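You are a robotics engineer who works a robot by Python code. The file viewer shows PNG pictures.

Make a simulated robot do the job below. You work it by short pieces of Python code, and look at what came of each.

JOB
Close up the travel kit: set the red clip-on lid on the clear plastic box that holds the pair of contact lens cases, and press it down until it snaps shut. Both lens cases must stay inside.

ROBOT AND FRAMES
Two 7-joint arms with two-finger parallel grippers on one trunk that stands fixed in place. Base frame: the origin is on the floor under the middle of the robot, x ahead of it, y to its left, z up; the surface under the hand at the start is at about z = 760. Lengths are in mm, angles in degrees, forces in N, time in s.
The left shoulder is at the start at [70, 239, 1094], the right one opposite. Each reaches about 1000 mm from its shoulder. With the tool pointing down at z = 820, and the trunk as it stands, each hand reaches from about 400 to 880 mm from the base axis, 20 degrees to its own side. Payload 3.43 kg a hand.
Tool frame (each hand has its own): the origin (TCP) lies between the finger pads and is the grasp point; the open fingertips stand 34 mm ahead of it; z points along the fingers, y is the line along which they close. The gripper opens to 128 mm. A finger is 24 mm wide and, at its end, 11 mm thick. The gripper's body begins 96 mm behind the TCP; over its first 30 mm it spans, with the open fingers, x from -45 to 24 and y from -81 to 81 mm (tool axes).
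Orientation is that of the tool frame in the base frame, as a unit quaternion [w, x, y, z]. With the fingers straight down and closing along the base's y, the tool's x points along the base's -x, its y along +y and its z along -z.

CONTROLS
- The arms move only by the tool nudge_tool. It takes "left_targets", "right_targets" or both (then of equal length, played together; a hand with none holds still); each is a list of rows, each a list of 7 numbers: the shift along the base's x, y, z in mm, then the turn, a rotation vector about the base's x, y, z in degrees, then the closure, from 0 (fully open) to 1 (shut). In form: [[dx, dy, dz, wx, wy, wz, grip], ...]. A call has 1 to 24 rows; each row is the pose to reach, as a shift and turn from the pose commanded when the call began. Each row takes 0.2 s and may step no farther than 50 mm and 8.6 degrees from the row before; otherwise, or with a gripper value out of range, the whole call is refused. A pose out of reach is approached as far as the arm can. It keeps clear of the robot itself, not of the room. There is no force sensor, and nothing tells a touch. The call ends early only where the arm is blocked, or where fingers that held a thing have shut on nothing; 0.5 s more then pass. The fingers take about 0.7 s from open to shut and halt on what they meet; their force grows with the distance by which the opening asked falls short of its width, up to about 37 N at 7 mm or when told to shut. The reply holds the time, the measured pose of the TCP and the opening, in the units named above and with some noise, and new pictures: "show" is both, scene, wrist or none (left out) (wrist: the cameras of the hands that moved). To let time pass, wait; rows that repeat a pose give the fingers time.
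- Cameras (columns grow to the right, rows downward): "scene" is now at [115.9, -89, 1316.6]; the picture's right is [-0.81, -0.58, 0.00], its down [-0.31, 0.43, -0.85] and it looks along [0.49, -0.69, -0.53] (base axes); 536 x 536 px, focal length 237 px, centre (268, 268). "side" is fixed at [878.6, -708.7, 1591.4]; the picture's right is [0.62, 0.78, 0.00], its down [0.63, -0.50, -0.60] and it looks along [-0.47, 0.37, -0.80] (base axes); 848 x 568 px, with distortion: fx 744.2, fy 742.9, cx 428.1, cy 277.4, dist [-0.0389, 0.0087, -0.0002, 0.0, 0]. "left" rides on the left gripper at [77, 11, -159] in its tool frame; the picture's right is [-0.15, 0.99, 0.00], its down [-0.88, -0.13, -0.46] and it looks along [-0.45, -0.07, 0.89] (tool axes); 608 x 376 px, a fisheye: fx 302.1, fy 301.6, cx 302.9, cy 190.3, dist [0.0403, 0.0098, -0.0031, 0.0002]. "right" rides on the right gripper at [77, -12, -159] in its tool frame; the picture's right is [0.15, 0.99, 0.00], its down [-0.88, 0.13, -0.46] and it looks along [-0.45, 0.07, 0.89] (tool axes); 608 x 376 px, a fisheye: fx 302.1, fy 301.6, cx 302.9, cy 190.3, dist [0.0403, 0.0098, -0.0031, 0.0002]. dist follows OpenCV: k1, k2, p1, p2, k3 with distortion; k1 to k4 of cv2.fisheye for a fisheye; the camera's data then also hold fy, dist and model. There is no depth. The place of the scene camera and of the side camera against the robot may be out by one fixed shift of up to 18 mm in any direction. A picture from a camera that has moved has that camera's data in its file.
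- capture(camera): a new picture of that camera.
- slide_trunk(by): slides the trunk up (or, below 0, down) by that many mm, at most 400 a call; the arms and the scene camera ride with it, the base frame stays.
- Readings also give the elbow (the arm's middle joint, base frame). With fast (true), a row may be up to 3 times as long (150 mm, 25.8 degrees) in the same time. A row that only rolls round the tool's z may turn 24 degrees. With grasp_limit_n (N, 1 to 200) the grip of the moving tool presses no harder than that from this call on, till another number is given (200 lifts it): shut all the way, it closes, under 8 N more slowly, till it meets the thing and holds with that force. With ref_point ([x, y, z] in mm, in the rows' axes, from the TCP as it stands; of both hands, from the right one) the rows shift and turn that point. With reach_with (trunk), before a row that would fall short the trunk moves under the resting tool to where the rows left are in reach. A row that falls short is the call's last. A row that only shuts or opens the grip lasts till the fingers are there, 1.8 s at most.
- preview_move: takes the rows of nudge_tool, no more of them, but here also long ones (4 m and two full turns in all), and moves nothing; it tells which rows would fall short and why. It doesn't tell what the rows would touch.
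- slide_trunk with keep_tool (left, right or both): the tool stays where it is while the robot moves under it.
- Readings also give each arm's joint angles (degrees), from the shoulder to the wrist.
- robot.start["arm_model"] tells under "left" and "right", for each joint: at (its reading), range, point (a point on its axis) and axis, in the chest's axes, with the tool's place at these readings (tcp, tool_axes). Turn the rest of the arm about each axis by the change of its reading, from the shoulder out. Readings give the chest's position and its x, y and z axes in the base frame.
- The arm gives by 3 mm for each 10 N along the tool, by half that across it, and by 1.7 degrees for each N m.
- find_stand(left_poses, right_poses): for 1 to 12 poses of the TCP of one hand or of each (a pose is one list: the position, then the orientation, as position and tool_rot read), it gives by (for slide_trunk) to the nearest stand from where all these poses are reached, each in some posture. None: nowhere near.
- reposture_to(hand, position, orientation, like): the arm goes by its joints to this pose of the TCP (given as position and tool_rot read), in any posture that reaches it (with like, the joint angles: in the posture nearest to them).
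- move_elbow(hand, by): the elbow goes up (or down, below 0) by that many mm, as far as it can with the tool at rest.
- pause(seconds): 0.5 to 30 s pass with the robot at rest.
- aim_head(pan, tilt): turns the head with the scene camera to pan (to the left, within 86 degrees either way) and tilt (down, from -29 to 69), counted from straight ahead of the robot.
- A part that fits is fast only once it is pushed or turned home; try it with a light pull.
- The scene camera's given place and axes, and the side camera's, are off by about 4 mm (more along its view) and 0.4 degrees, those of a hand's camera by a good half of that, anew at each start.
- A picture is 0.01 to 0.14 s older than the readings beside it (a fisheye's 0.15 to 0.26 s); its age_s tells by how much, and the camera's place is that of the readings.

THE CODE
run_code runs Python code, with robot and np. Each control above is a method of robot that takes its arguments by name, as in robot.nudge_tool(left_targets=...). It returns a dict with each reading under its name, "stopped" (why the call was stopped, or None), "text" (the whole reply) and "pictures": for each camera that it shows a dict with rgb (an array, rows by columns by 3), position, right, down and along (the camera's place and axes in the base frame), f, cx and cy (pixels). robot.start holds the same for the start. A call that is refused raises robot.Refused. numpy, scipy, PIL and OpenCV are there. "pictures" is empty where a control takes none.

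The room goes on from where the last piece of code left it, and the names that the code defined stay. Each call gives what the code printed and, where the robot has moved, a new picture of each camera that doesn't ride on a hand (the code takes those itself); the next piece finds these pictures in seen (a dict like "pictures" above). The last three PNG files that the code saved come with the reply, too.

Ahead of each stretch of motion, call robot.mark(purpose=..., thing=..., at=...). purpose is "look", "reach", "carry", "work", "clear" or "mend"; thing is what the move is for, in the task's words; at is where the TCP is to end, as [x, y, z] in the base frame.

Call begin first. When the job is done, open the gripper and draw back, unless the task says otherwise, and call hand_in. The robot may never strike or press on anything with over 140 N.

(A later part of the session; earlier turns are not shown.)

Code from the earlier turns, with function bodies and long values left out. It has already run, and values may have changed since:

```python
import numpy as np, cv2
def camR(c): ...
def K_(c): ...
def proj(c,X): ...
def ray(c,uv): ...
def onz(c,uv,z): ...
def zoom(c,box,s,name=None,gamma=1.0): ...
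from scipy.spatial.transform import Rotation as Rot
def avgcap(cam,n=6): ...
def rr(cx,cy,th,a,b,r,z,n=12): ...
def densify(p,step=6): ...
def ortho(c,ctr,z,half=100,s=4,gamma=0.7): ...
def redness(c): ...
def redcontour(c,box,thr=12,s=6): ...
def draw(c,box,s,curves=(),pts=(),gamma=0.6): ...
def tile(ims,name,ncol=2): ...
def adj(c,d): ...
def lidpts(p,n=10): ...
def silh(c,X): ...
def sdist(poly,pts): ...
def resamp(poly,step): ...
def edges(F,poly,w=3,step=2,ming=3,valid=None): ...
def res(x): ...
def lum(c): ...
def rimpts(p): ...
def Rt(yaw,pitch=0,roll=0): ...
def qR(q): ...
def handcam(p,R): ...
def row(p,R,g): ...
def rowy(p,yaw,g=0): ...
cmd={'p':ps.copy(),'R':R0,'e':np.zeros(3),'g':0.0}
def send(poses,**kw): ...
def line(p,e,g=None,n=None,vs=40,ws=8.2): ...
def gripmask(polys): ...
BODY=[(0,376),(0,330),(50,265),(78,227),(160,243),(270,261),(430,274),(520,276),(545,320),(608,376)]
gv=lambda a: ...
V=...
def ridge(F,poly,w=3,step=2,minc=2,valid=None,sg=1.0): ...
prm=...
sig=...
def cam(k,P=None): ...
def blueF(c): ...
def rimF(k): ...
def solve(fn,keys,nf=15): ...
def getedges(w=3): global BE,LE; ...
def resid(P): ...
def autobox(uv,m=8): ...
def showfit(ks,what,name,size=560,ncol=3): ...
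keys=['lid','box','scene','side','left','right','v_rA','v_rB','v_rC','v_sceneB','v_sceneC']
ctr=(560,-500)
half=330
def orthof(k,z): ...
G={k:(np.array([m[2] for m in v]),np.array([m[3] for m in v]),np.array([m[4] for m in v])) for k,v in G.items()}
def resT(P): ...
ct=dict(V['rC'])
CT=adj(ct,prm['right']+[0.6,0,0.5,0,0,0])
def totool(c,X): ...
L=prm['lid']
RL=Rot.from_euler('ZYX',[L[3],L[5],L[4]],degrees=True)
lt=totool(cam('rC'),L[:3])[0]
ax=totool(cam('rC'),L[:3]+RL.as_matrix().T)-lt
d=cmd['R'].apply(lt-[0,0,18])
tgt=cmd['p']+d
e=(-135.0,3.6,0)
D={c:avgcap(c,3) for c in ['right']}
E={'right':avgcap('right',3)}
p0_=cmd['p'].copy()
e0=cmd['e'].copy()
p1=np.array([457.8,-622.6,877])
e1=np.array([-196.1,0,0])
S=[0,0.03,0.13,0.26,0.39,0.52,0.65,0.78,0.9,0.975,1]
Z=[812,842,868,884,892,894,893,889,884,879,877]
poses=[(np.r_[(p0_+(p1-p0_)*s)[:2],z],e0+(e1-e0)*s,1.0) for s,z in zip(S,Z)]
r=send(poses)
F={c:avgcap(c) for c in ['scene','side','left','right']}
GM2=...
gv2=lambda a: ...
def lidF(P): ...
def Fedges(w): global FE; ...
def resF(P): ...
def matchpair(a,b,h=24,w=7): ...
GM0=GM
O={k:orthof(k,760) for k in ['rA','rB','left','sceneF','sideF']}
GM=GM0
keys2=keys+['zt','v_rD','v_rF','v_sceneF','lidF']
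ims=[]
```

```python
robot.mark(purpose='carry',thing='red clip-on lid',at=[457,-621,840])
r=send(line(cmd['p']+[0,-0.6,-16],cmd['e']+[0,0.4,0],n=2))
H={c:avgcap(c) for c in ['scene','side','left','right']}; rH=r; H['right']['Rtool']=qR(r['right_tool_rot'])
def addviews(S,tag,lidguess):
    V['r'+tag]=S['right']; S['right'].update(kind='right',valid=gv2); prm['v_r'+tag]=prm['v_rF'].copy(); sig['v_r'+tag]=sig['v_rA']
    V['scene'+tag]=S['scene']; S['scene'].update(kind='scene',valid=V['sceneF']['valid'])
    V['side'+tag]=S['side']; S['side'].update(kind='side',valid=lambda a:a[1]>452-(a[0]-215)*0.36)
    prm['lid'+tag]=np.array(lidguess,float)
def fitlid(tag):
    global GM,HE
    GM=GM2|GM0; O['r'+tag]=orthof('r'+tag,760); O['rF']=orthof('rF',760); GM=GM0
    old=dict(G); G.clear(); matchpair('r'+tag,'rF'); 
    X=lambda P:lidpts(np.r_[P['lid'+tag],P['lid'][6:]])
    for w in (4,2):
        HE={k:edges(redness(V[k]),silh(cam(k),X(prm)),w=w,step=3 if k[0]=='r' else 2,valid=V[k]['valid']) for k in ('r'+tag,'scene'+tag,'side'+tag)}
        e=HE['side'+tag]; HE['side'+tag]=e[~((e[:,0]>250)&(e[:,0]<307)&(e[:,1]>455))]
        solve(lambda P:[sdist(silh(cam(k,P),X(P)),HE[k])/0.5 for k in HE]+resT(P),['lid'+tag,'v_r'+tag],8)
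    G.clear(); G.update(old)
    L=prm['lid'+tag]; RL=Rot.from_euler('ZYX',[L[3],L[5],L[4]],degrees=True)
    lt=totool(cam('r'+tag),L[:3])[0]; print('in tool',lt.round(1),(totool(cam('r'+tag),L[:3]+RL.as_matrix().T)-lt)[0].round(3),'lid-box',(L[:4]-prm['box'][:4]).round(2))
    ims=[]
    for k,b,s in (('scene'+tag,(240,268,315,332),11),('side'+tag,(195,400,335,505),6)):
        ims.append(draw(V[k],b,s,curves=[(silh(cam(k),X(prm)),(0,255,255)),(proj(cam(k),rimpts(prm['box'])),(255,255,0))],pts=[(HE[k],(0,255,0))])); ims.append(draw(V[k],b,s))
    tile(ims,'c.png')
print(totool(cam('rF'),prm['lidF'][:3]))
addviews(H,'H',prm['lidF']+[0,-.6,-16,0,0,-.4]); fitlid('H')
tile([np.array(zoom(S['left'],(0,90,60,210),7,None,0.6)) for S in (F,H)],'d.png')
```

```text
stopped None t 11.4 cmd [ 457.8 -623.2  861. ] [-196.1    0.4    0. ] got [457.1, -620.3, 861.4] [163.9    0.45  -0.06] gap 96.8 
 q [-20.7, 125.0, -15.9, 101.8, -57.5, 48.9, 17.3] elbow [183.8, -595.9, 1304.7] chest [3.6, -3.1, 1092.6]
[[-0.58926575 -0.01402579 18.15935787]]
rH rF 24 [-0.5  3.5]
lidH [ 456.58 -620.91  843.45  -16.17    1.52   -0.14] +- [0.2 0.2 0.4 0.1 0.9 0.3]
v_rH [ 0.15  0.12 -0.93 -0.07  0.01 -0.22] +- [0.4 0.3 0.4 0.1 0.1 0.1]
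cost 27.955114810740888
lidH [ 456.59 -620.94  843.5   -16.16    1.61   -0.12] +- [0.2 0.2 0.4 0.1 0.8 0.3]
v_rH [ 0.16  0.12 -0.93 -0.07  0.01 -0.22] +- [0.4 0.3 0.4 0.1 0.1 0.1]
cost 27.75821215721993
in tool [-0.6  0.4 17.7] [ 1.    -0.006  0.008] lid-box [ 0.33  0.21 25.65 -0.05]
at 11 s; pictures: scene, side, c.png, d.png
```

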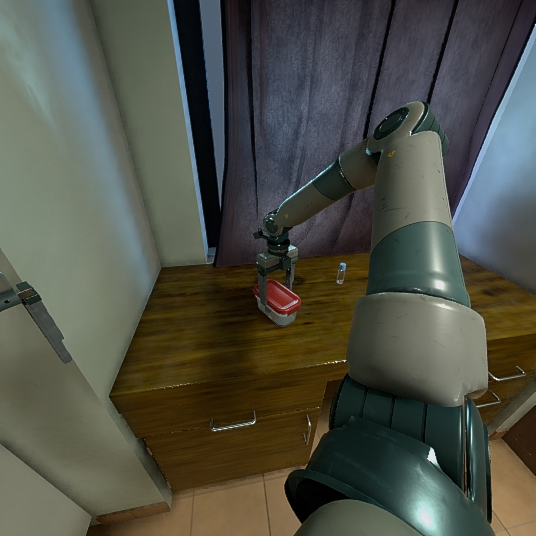

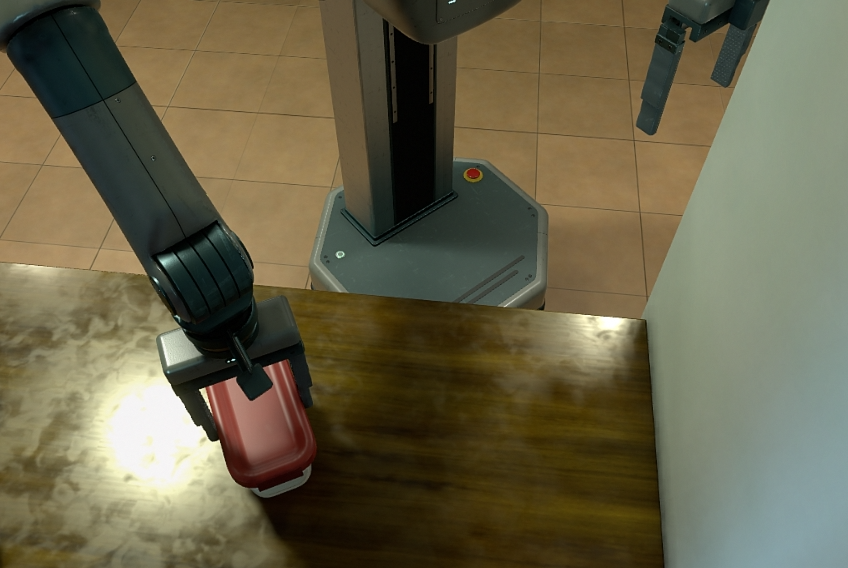

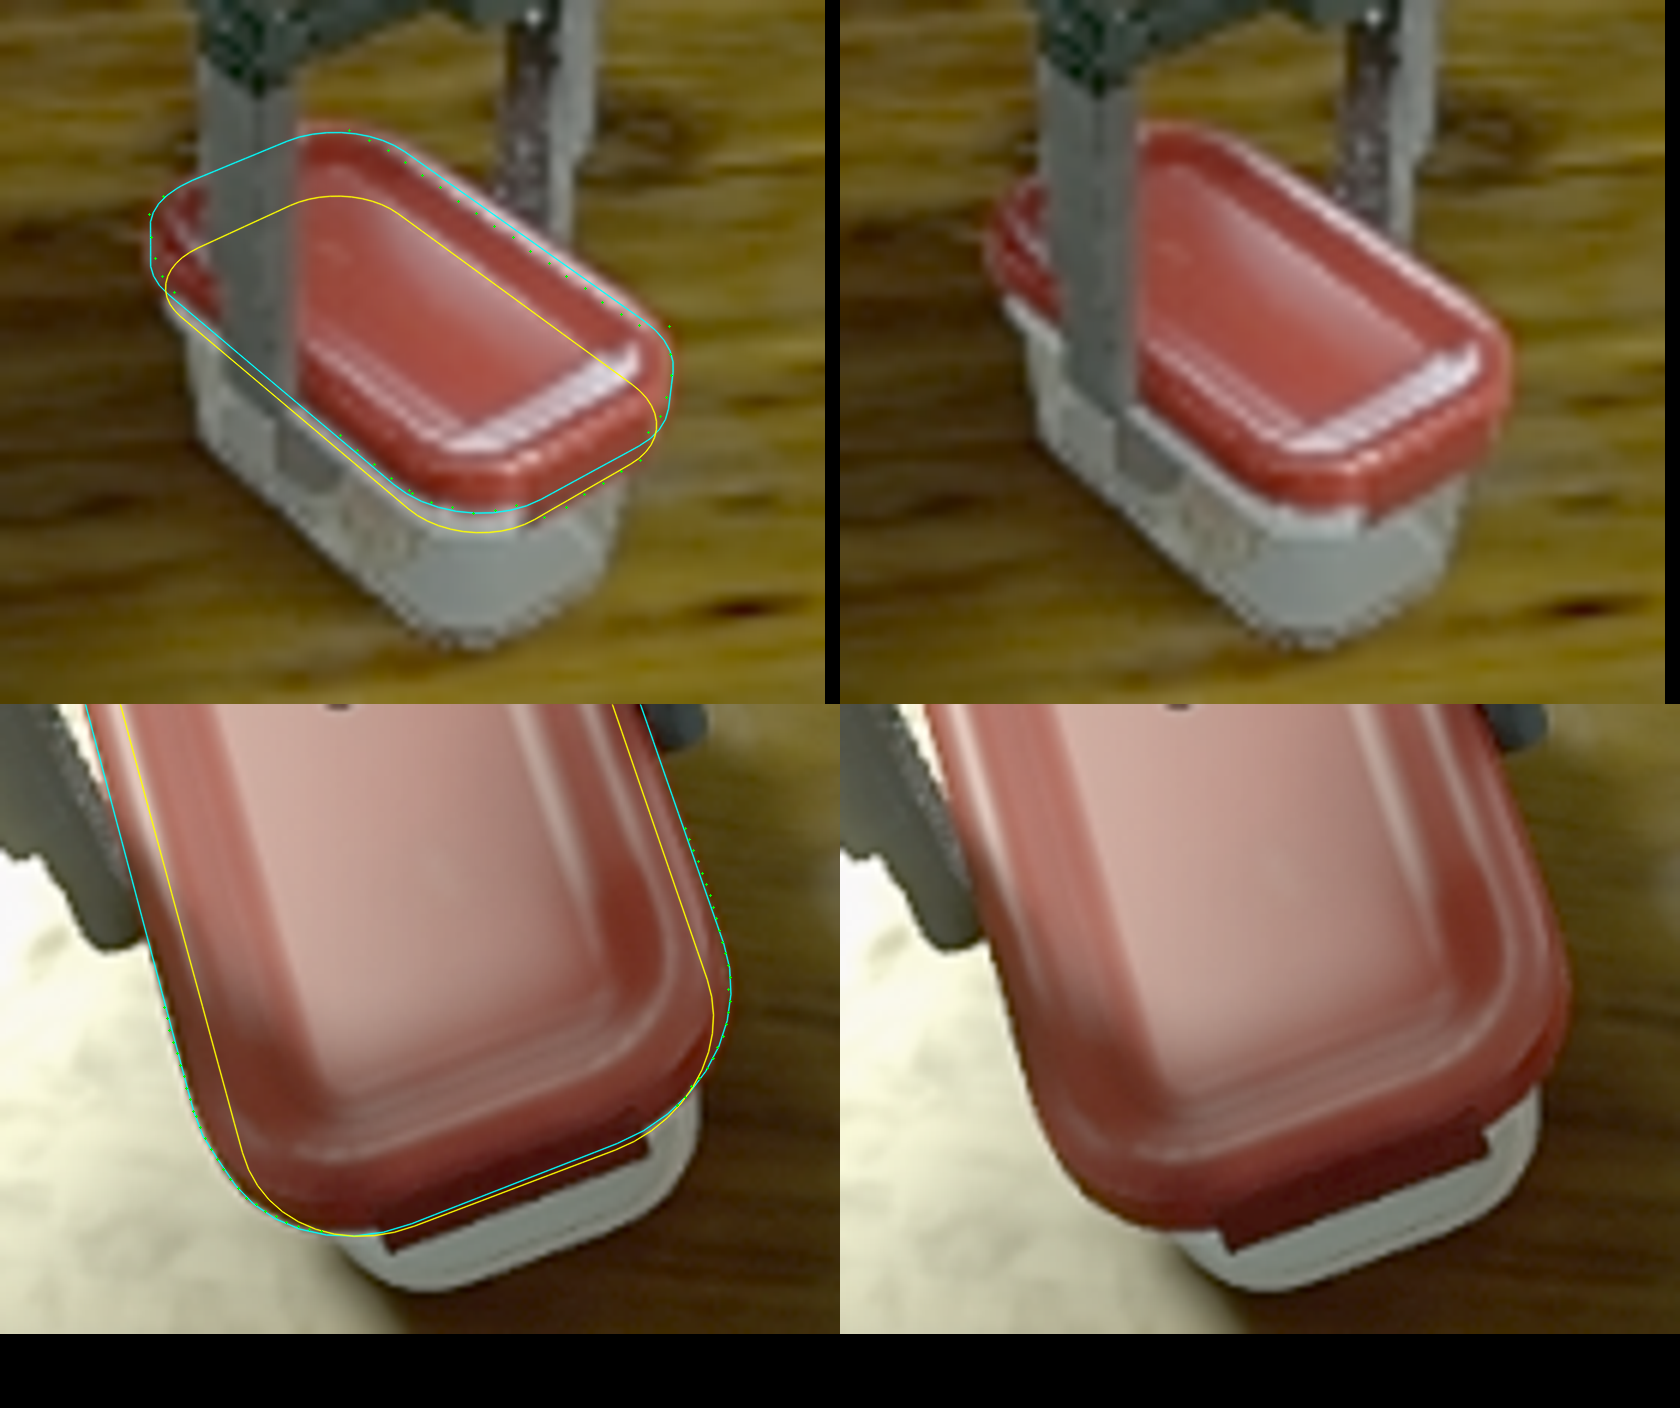

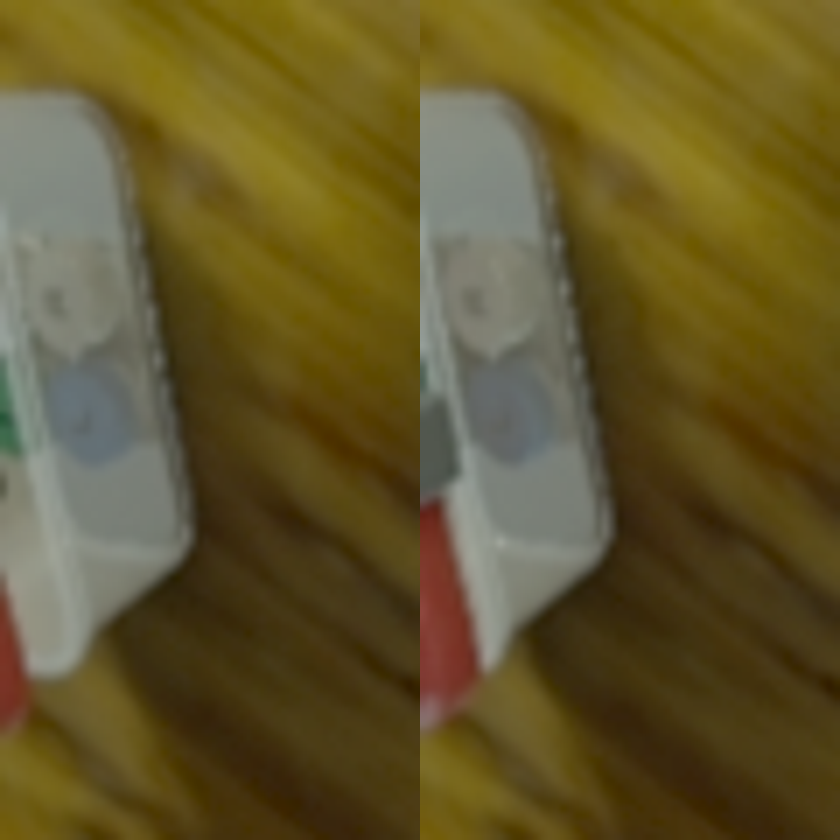

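```python
robot.mark(purpose='work',thing='red clip-on lid',at=[457,-621,838])
r=send(line(cmd['p']+[-0.2,-0.1,-26],cmd['e'],n=5))
I={c:avgcap(c) for c in ['scene','side','left','right']}; rI=r; I['right']['Rtool']=qR(r['right_tool_rot'])
addviews(I,'I',prm['lidH']+[0,0,r['right_position'][2]-rH['right_position'][2],0,-1,0]); fitlid('I')
tile([np.array(zoom(S['left'],(0,90,60,210),7,None,0.6)) for S in (H,I)],'d.png')
```

```text
stopped None t 12.7 cmd [ 457.6 -623.3  835. ] [-196.1    0.4    0. ] got [458.8, -622.5, 848.8] [163.79   0.26  -0.62] gap 96.9 
 q [-22.9, 123.4, -14.7, 100.6, -57.6, 48.4, 16.7] elbow [187.0, -600.1, 1291.8] chest [1.8, -1.1, 1093.0]
rI rF 21 [-0.7  3.1]
lidI [ 457.2  -621.56  828.96  -16.01    3.86    3.44] +- [0.3 0.3 0.5 0.1 1.1 0.3]
v_rI [ 0.3   0.86 -2.53 -0.05  0.03 -0.24] +- [0.5 0.3 0.5 0.1 0.1 0.1]
cost 36.70957930998436
lidI [ 457.1  -621.52  828.82  -16.03    3.98    3.47] +- [0.3 0.3 0.5 0.1 1.1 0.3]
v_rI [ 0.21  0.82 -2.71 -0.03  0.04 -0.26] +- [0.5 0.3 0.5 0.1 0.1 0.1]
cost 35.90299230076566
in tool [-0.3  0.7 16.9] [ 0.998 -0.007  0.068] lid-box [ 0.83 -0.38 10.97  0.08]
at 13 s; pictures: scene, side, c.png, d.png
```

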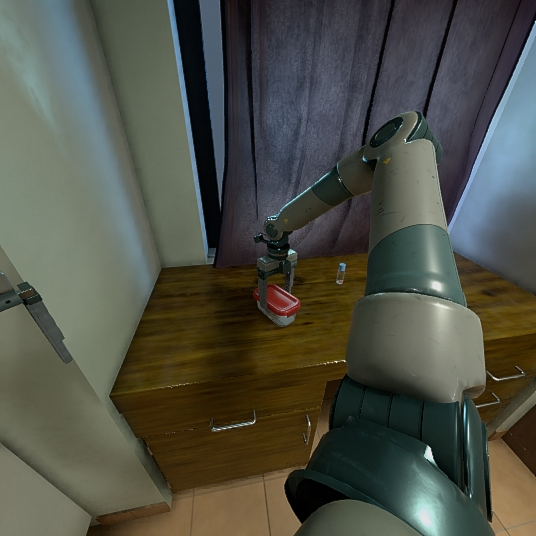

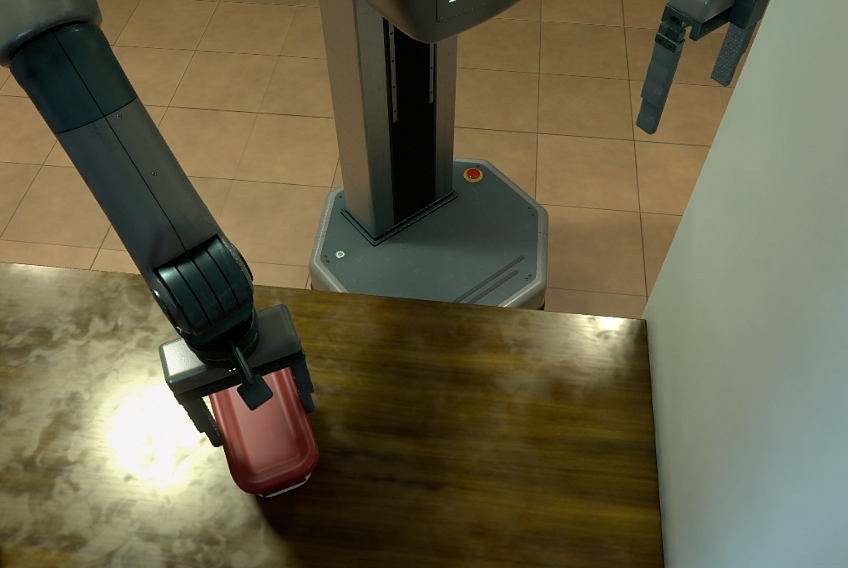

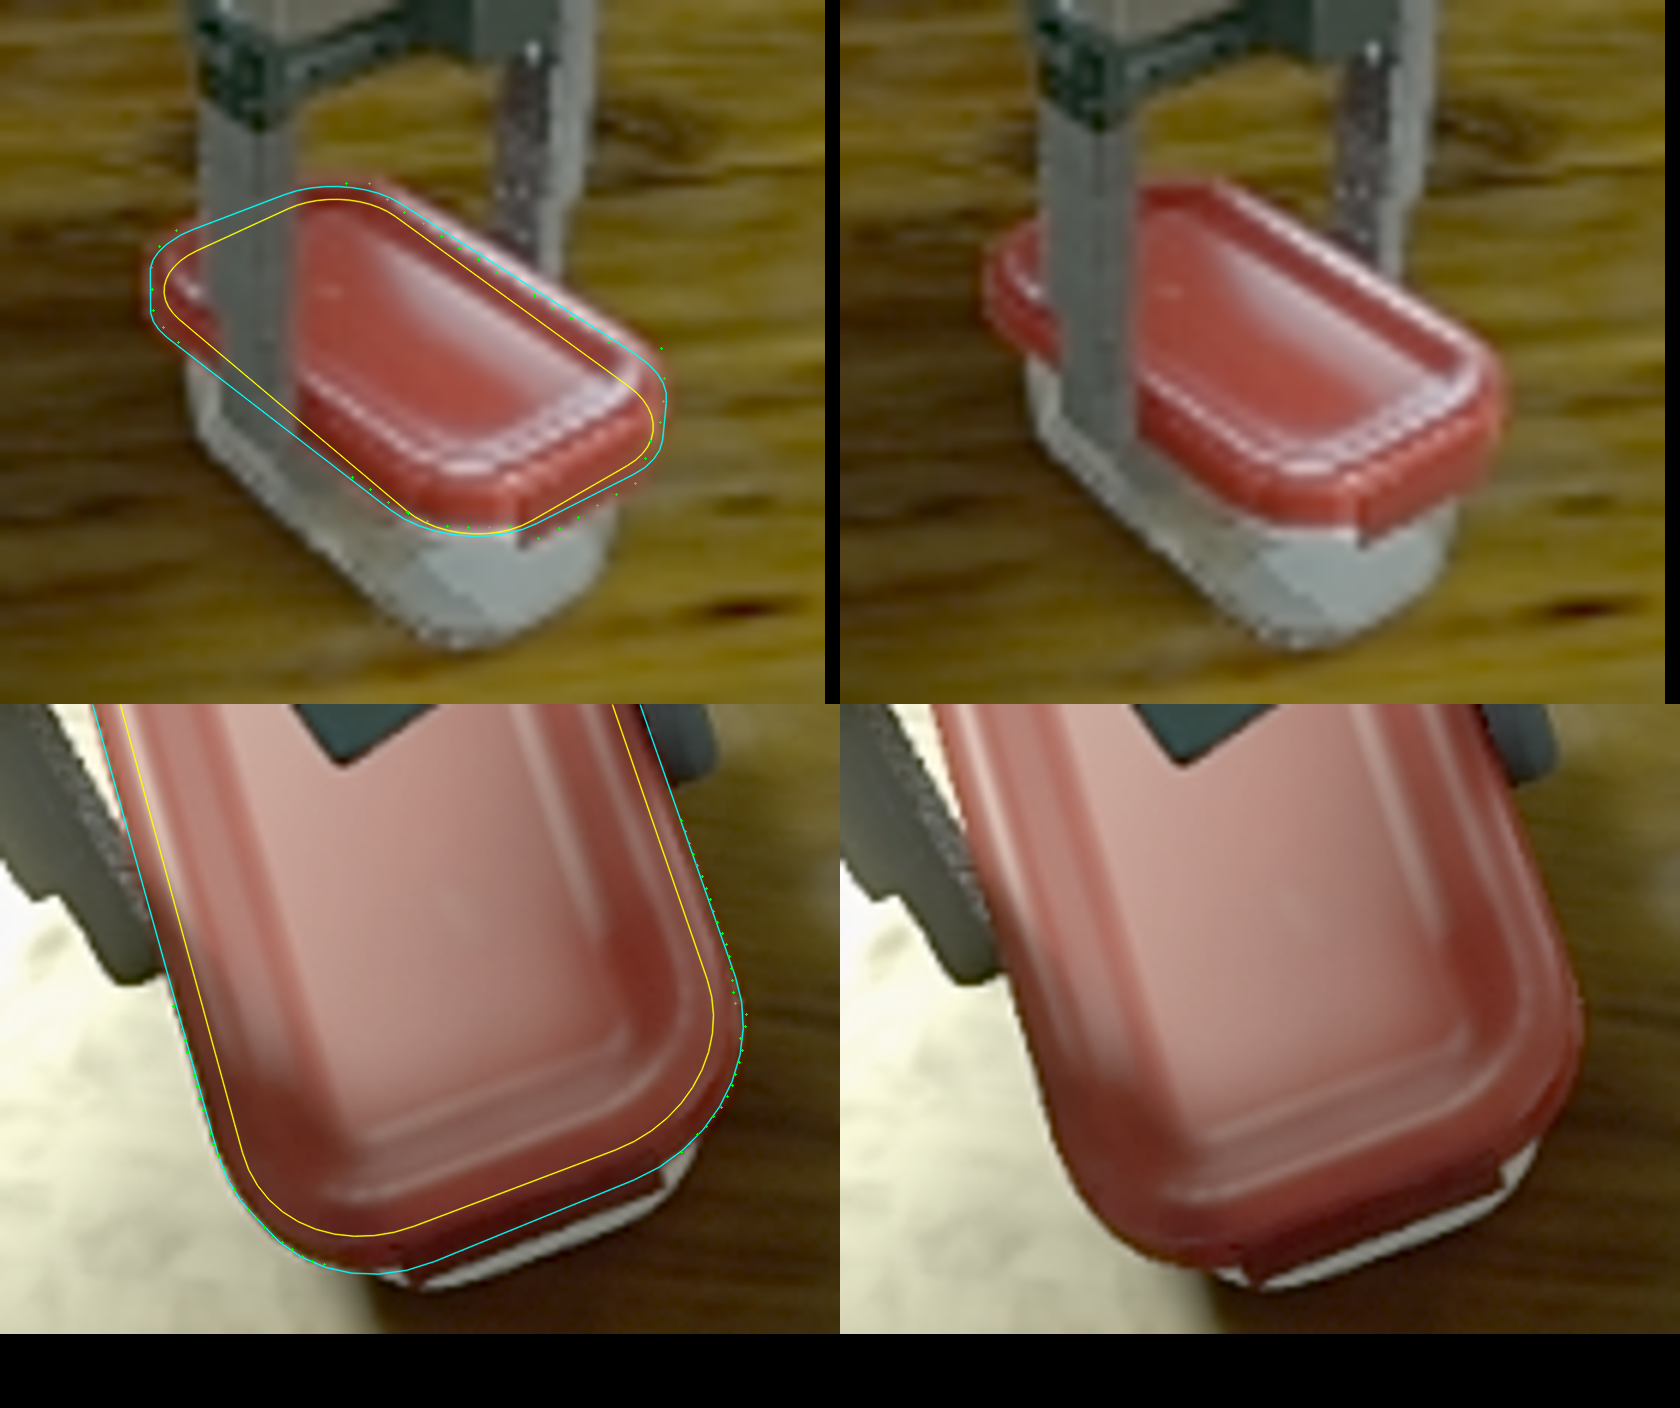

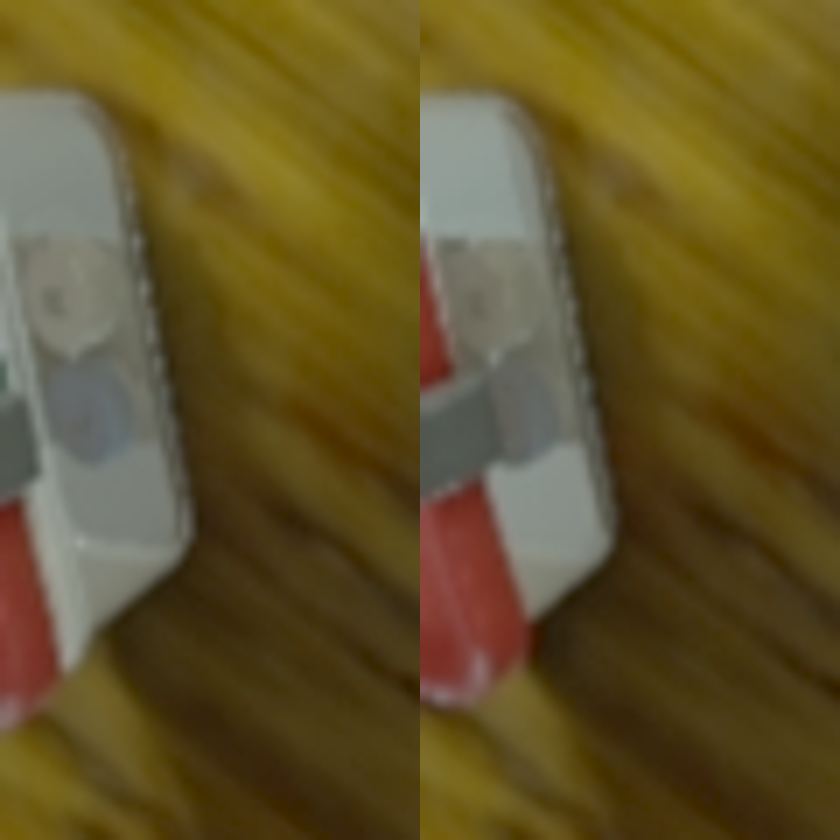

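```python
u=np.array([np.cos(np.radians(-16.1)),np.sin(np.radians(-16.1)),0]); b=cmd['p'].copy()
robot.mark(purpose='work',thing='red clip-on lid',at=[455,-621,841])
r=send([(np.r_[(b+u*s)[:2],z],cmd['e'],1.0) for z,s in ((842,0),(846,-.6),(846.5,-1.9),(845.5,-2.8),(842,-2.8),(838,-2.8),(834,-2.8))])
J={c:avgcap(c) for c in ['scene','side','left','right']}; rJ=r; J['right']['Rtool']=qR(r['right_tool_rot'])
addviews(J,'J',[455,-621,r['right_position'][2]-19,-16.1,0,1.0]); fitlid('J')
tile([np.array(zoom(S['left'],(0,90,60,210),7,None,0.6)) for S in (I,J)],'d.png')
```

```text
stopped None t 14.5 cmd [ 454.9 -622.5  834. ] [-196.1    0.4    0. ] got [454.4, -621.0, 841.6] [163.9    1.48  -0.21] gap 96.8 
 q [-22.1, 123.9, -16.4, 102.6, -59.6, 45.7, 18.6] elbow [186.7, -600.9, 1297.1] chest [3.4, 0.1, 1092.7]
rJ rF 19 [-0.3  2.6]
lidJ [ 453.56 -620.79  824.02  -16.14    2.94    1.07] +- [0.2 0.2 0.4 0.1 0.9 0.3]
v_rJ [ 0.2   0.61 -1.08 -0.07 -0.   -0.27] +- [0.4 0.4 0.4 0.1 0.1 0.1]
cost 29.18610919103264
lidJ [ 453.65 -620.91  824.06  -16.13    3.7     1.09] +- [0.2 0.2 0.4 0.1 0.9 0.3]
v_rJ [ 0.33  0.65 -1.29 -0.07 -0.02 -0.26] +- [0.4 0.4 0.4 0.1 0.1 0.1]
cost 28.643401613844205
in tool [-0.5  0.8 16.6] [ 0.999 -0.007  0.048] lid-box [-2.62  0.23  6.2  -0.01]
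at 15 s; pictures: scene, side, c.png, d.png
```

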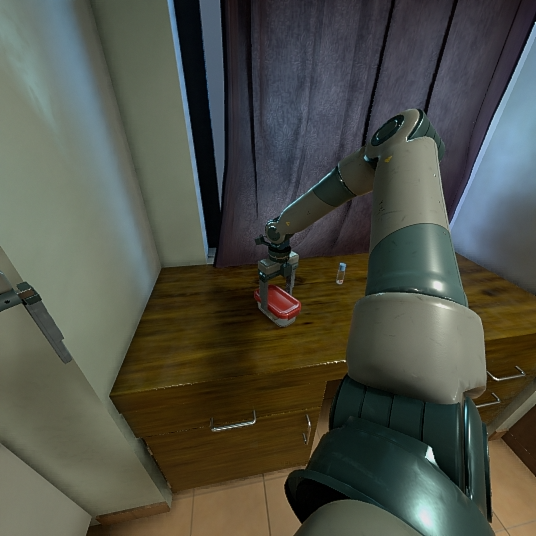

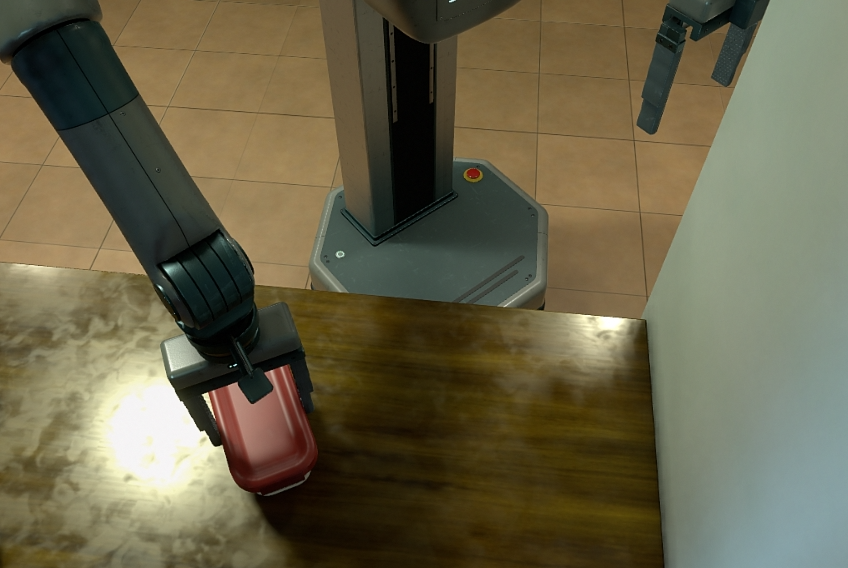

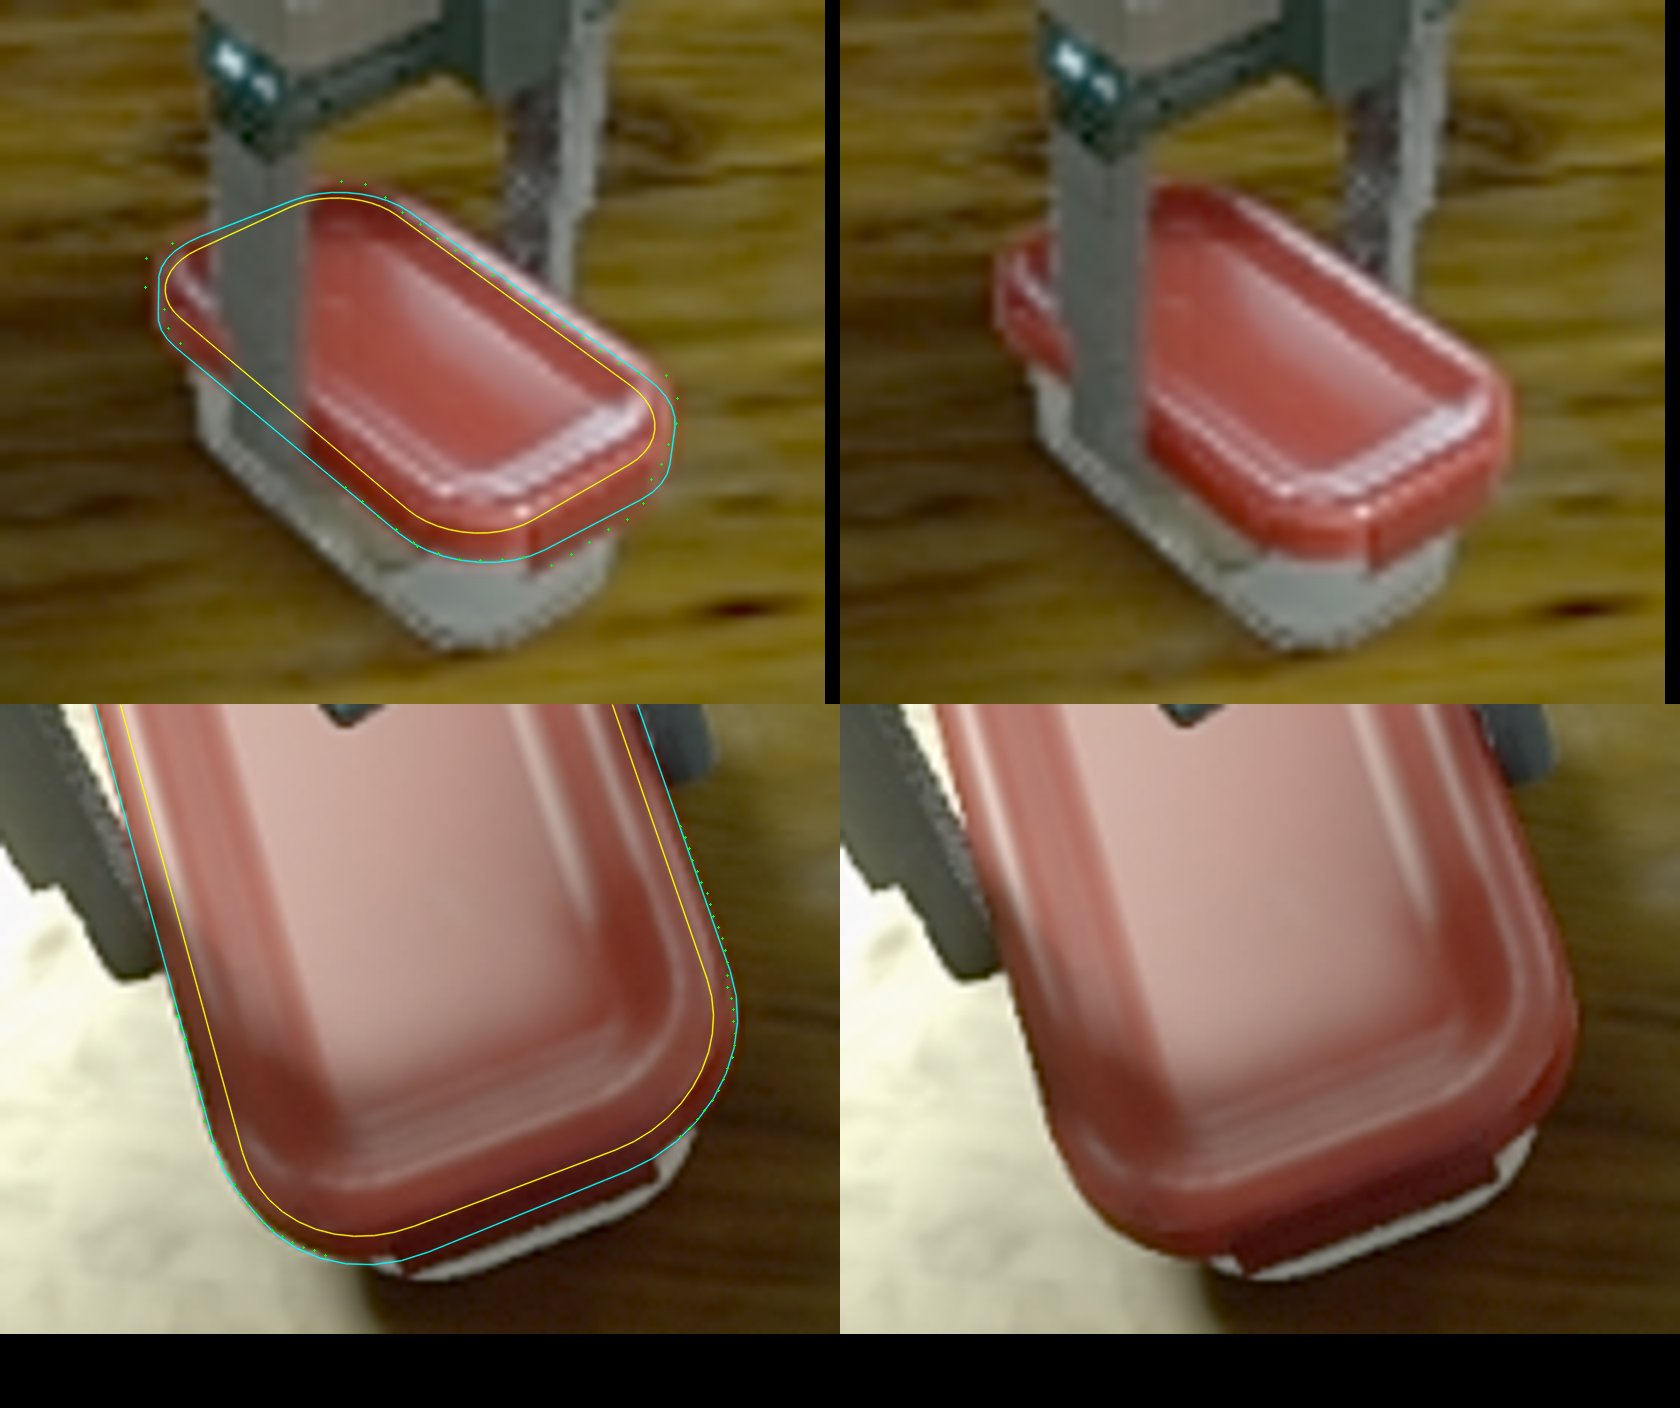

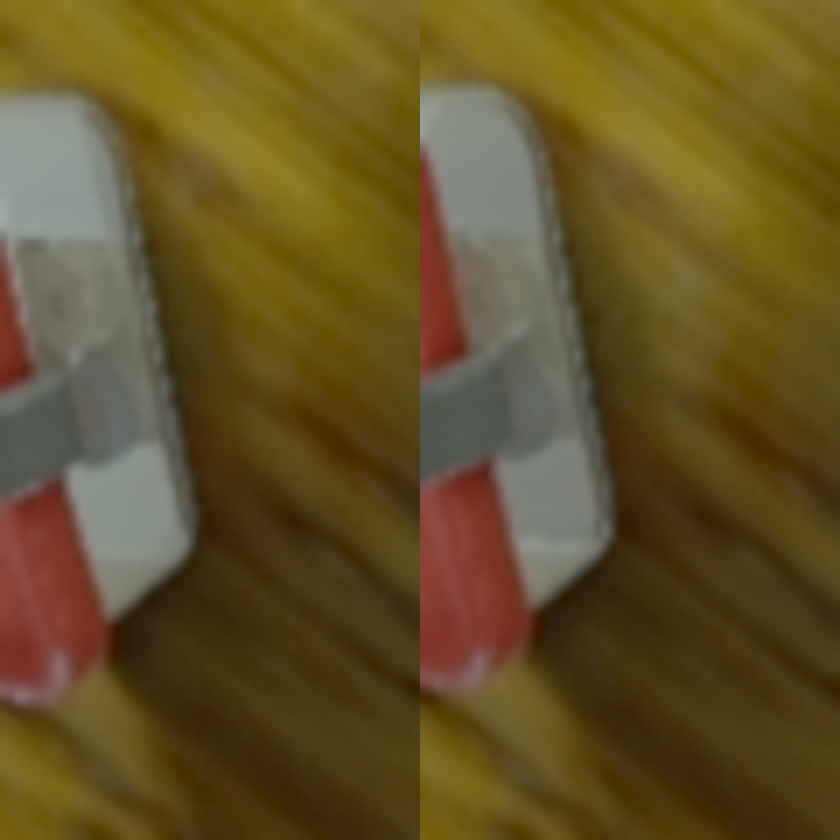

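```python
robot.mark(purpose='work',thing='red clip-on lid',at=[454,-621,839])
r=send(line(cmd['p']+[0,0,-9]-0.5*u,(-196.1,2.2,0),n=3))
K={c:avgcap(c) for c in ['scene','side','left','right']}; rK=r; K['right']['Rtool']=qR(r['right_tool_rot'])
addviews(K,'K',[453.6,-621,823,-16.1,0,0.5]); fitlid('K')
```

```text
stopped None t 15.7 cmd [ 454.4 -622.4  825. ] [-196.1    2.2    0. ] got [454.3, -620.8, 841.5] [164.01   2.04  -0.29] gap 96.8 
 q [-22.3, 123.7, -16.4, 102.6, -59.9, 45.2, 18.6] elbow [186.2, -601.8, 1296.7] chest [1.6, 0.6, 1094.1]
rK rF 16 [-3.9  2.7]
lidK [ 453.33 -620.41  824.17  -16.05    2.07    0.62] +- [0.3 0.2 0.5 0.1 1.  0.3]
v_rK [-0.23  0.07 -1.7  -0.05  0.04 -0.14] +- [0.5 0.4 0.5 0.1 0.1 0.1]
cost 29.488894171430122
lidK [ 453.31 -620.4   824.14  -16.02    1.95    0.53] +- [0.2 0.2 0.5 0.1 1.  0.3]
v_rK [-0.28  0.04 -1.74 -0.06  0.03 -0.15] +- [0.5 0.4 0.5 0.1 0.1 0.1]
cost 29.584970423695406
in tool [-0.4  0.4 17.2] [ 0.999 -0.006  0.044] lid-box [-2.95  0.75  6.28  0.09]
at 16 s; pictures: scene, side, c.png
```

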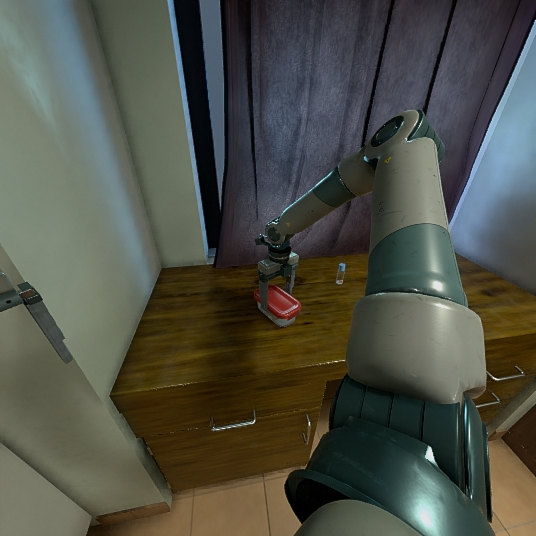

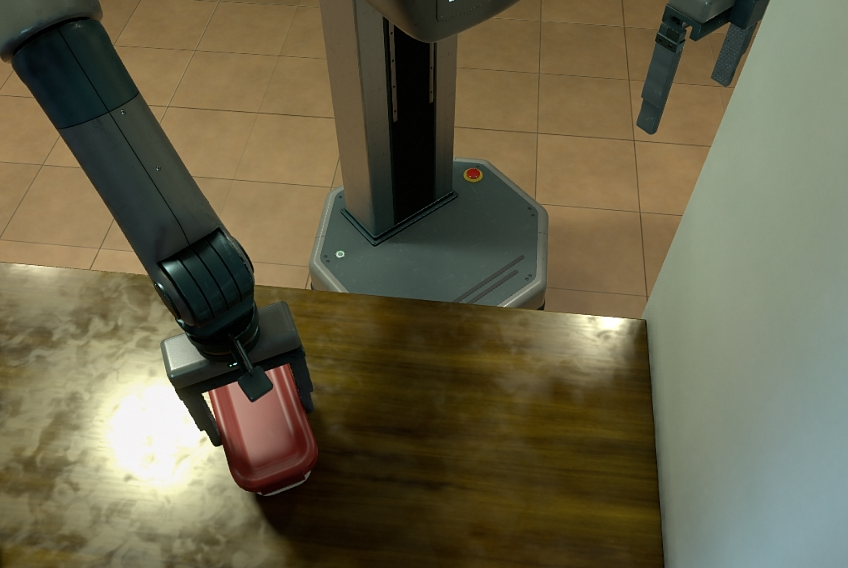

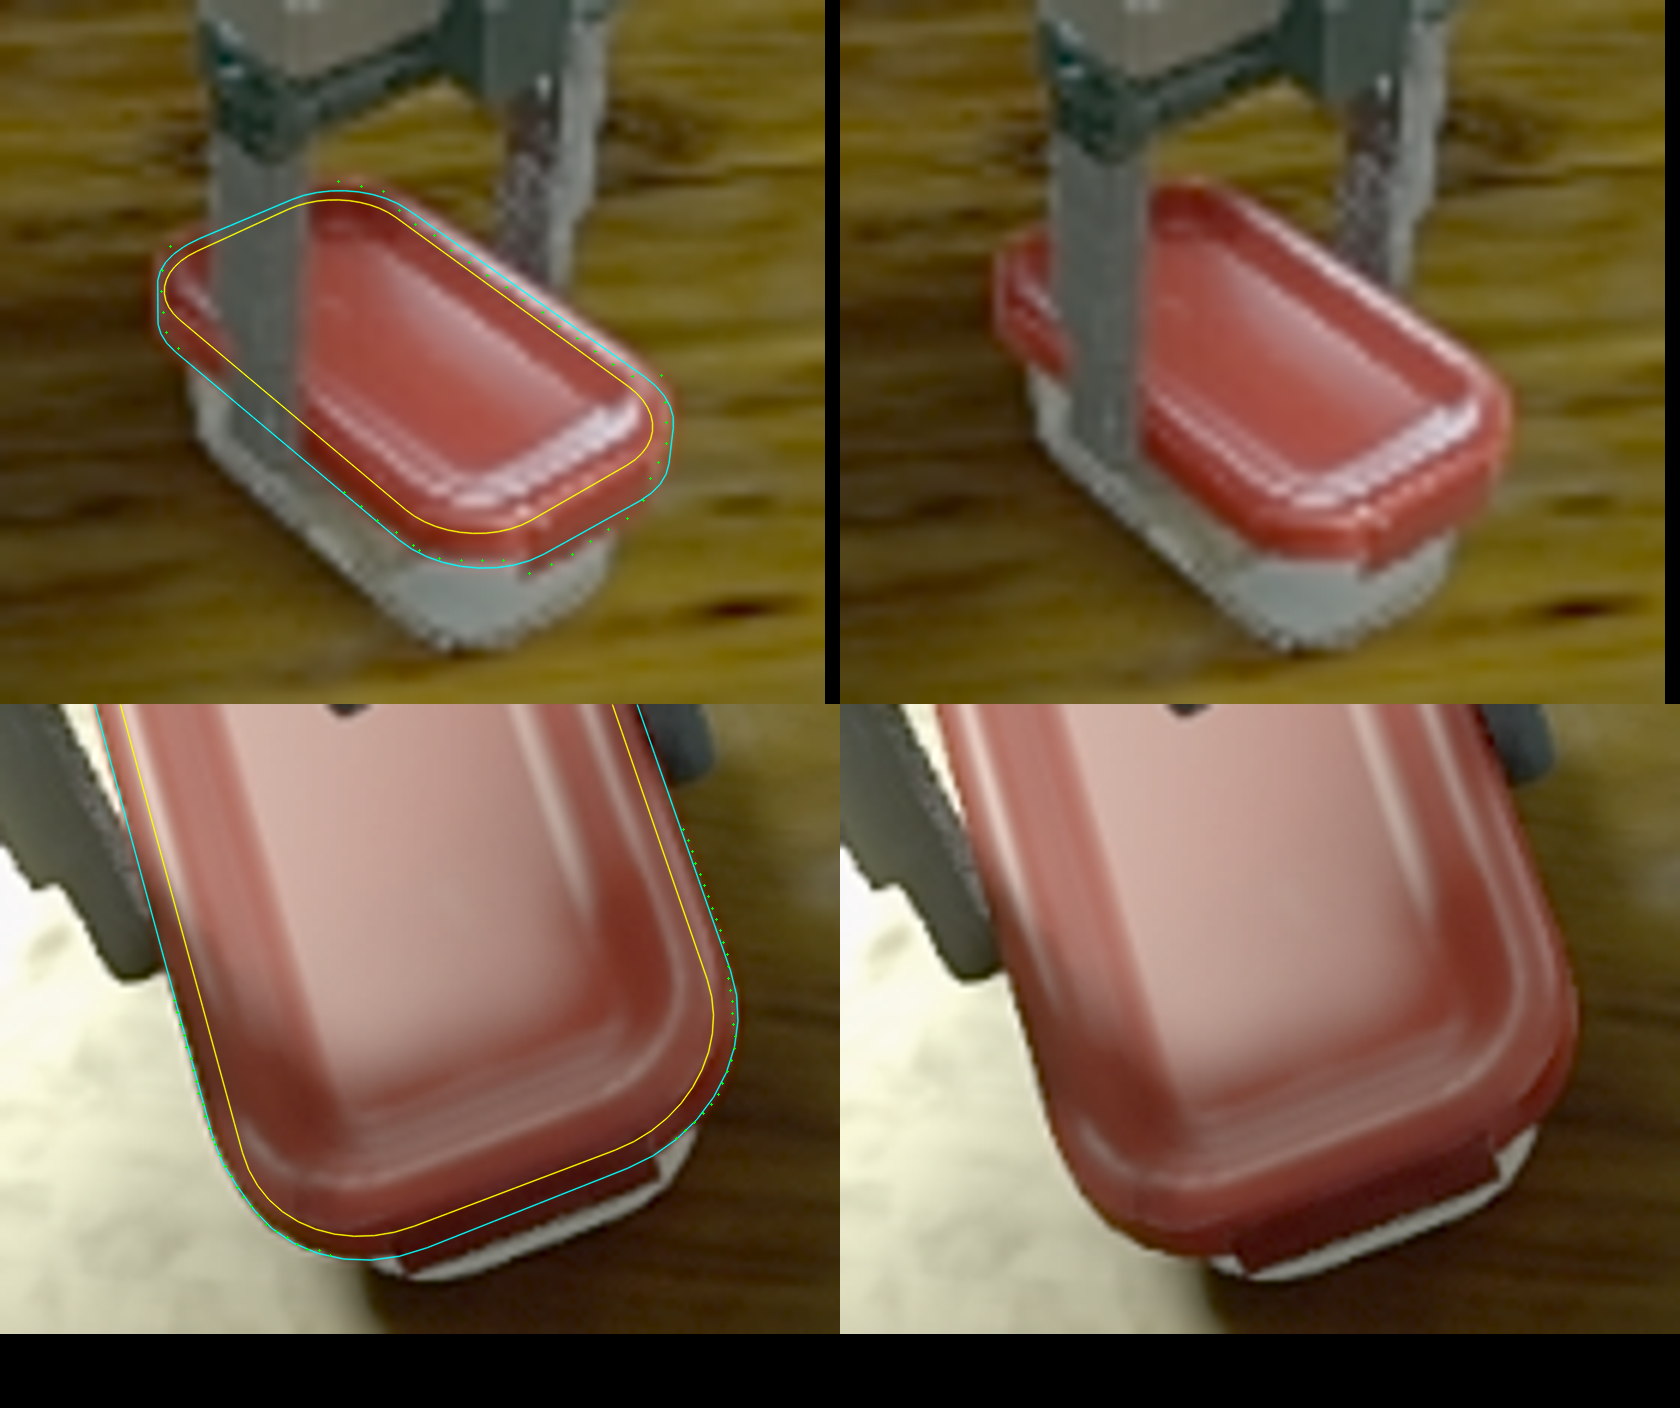

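```python
robot.mark(purpose='work',thing='red clip-on lid',at=[454,-621,848])
b=cmd['p'].copy()
r=send([(np.r_[b[:2],z],cmd['e'],1.0) for z in (833,840,844,847)])
N={c:avgcap(c) for c in ['scene','side','left','right']}; rN=r
tile([np.array(zoom(S['side'],(225,445,335,510),7,None,0.6)) for S in (K,N)]+[np.array(zoom(S['scene'],(240,275,315,335),10,None,0.6)) for S in (K,N)]+[np.array(zoom(S['left'],(0,95,60,200),6,None,0.6)) for S in (K,N)],'d.png')
```

```text
stopped None t 16.9 cmd [ 454.4 -622.4  847. ] [-196.1    2.2    0. ] got [453.6, -622.0, 847.8] [163.9    1.86   0.08] gap 96.8 
 q [-20.6, 124.5, -17.5, 103.5, -59.8, 45.6, 19.0] elbow [182.8, -598.0, 1302.2] chest [3.9, -0.3, 1092.7]
at 17 s; pictures: scene, side, d.png
```

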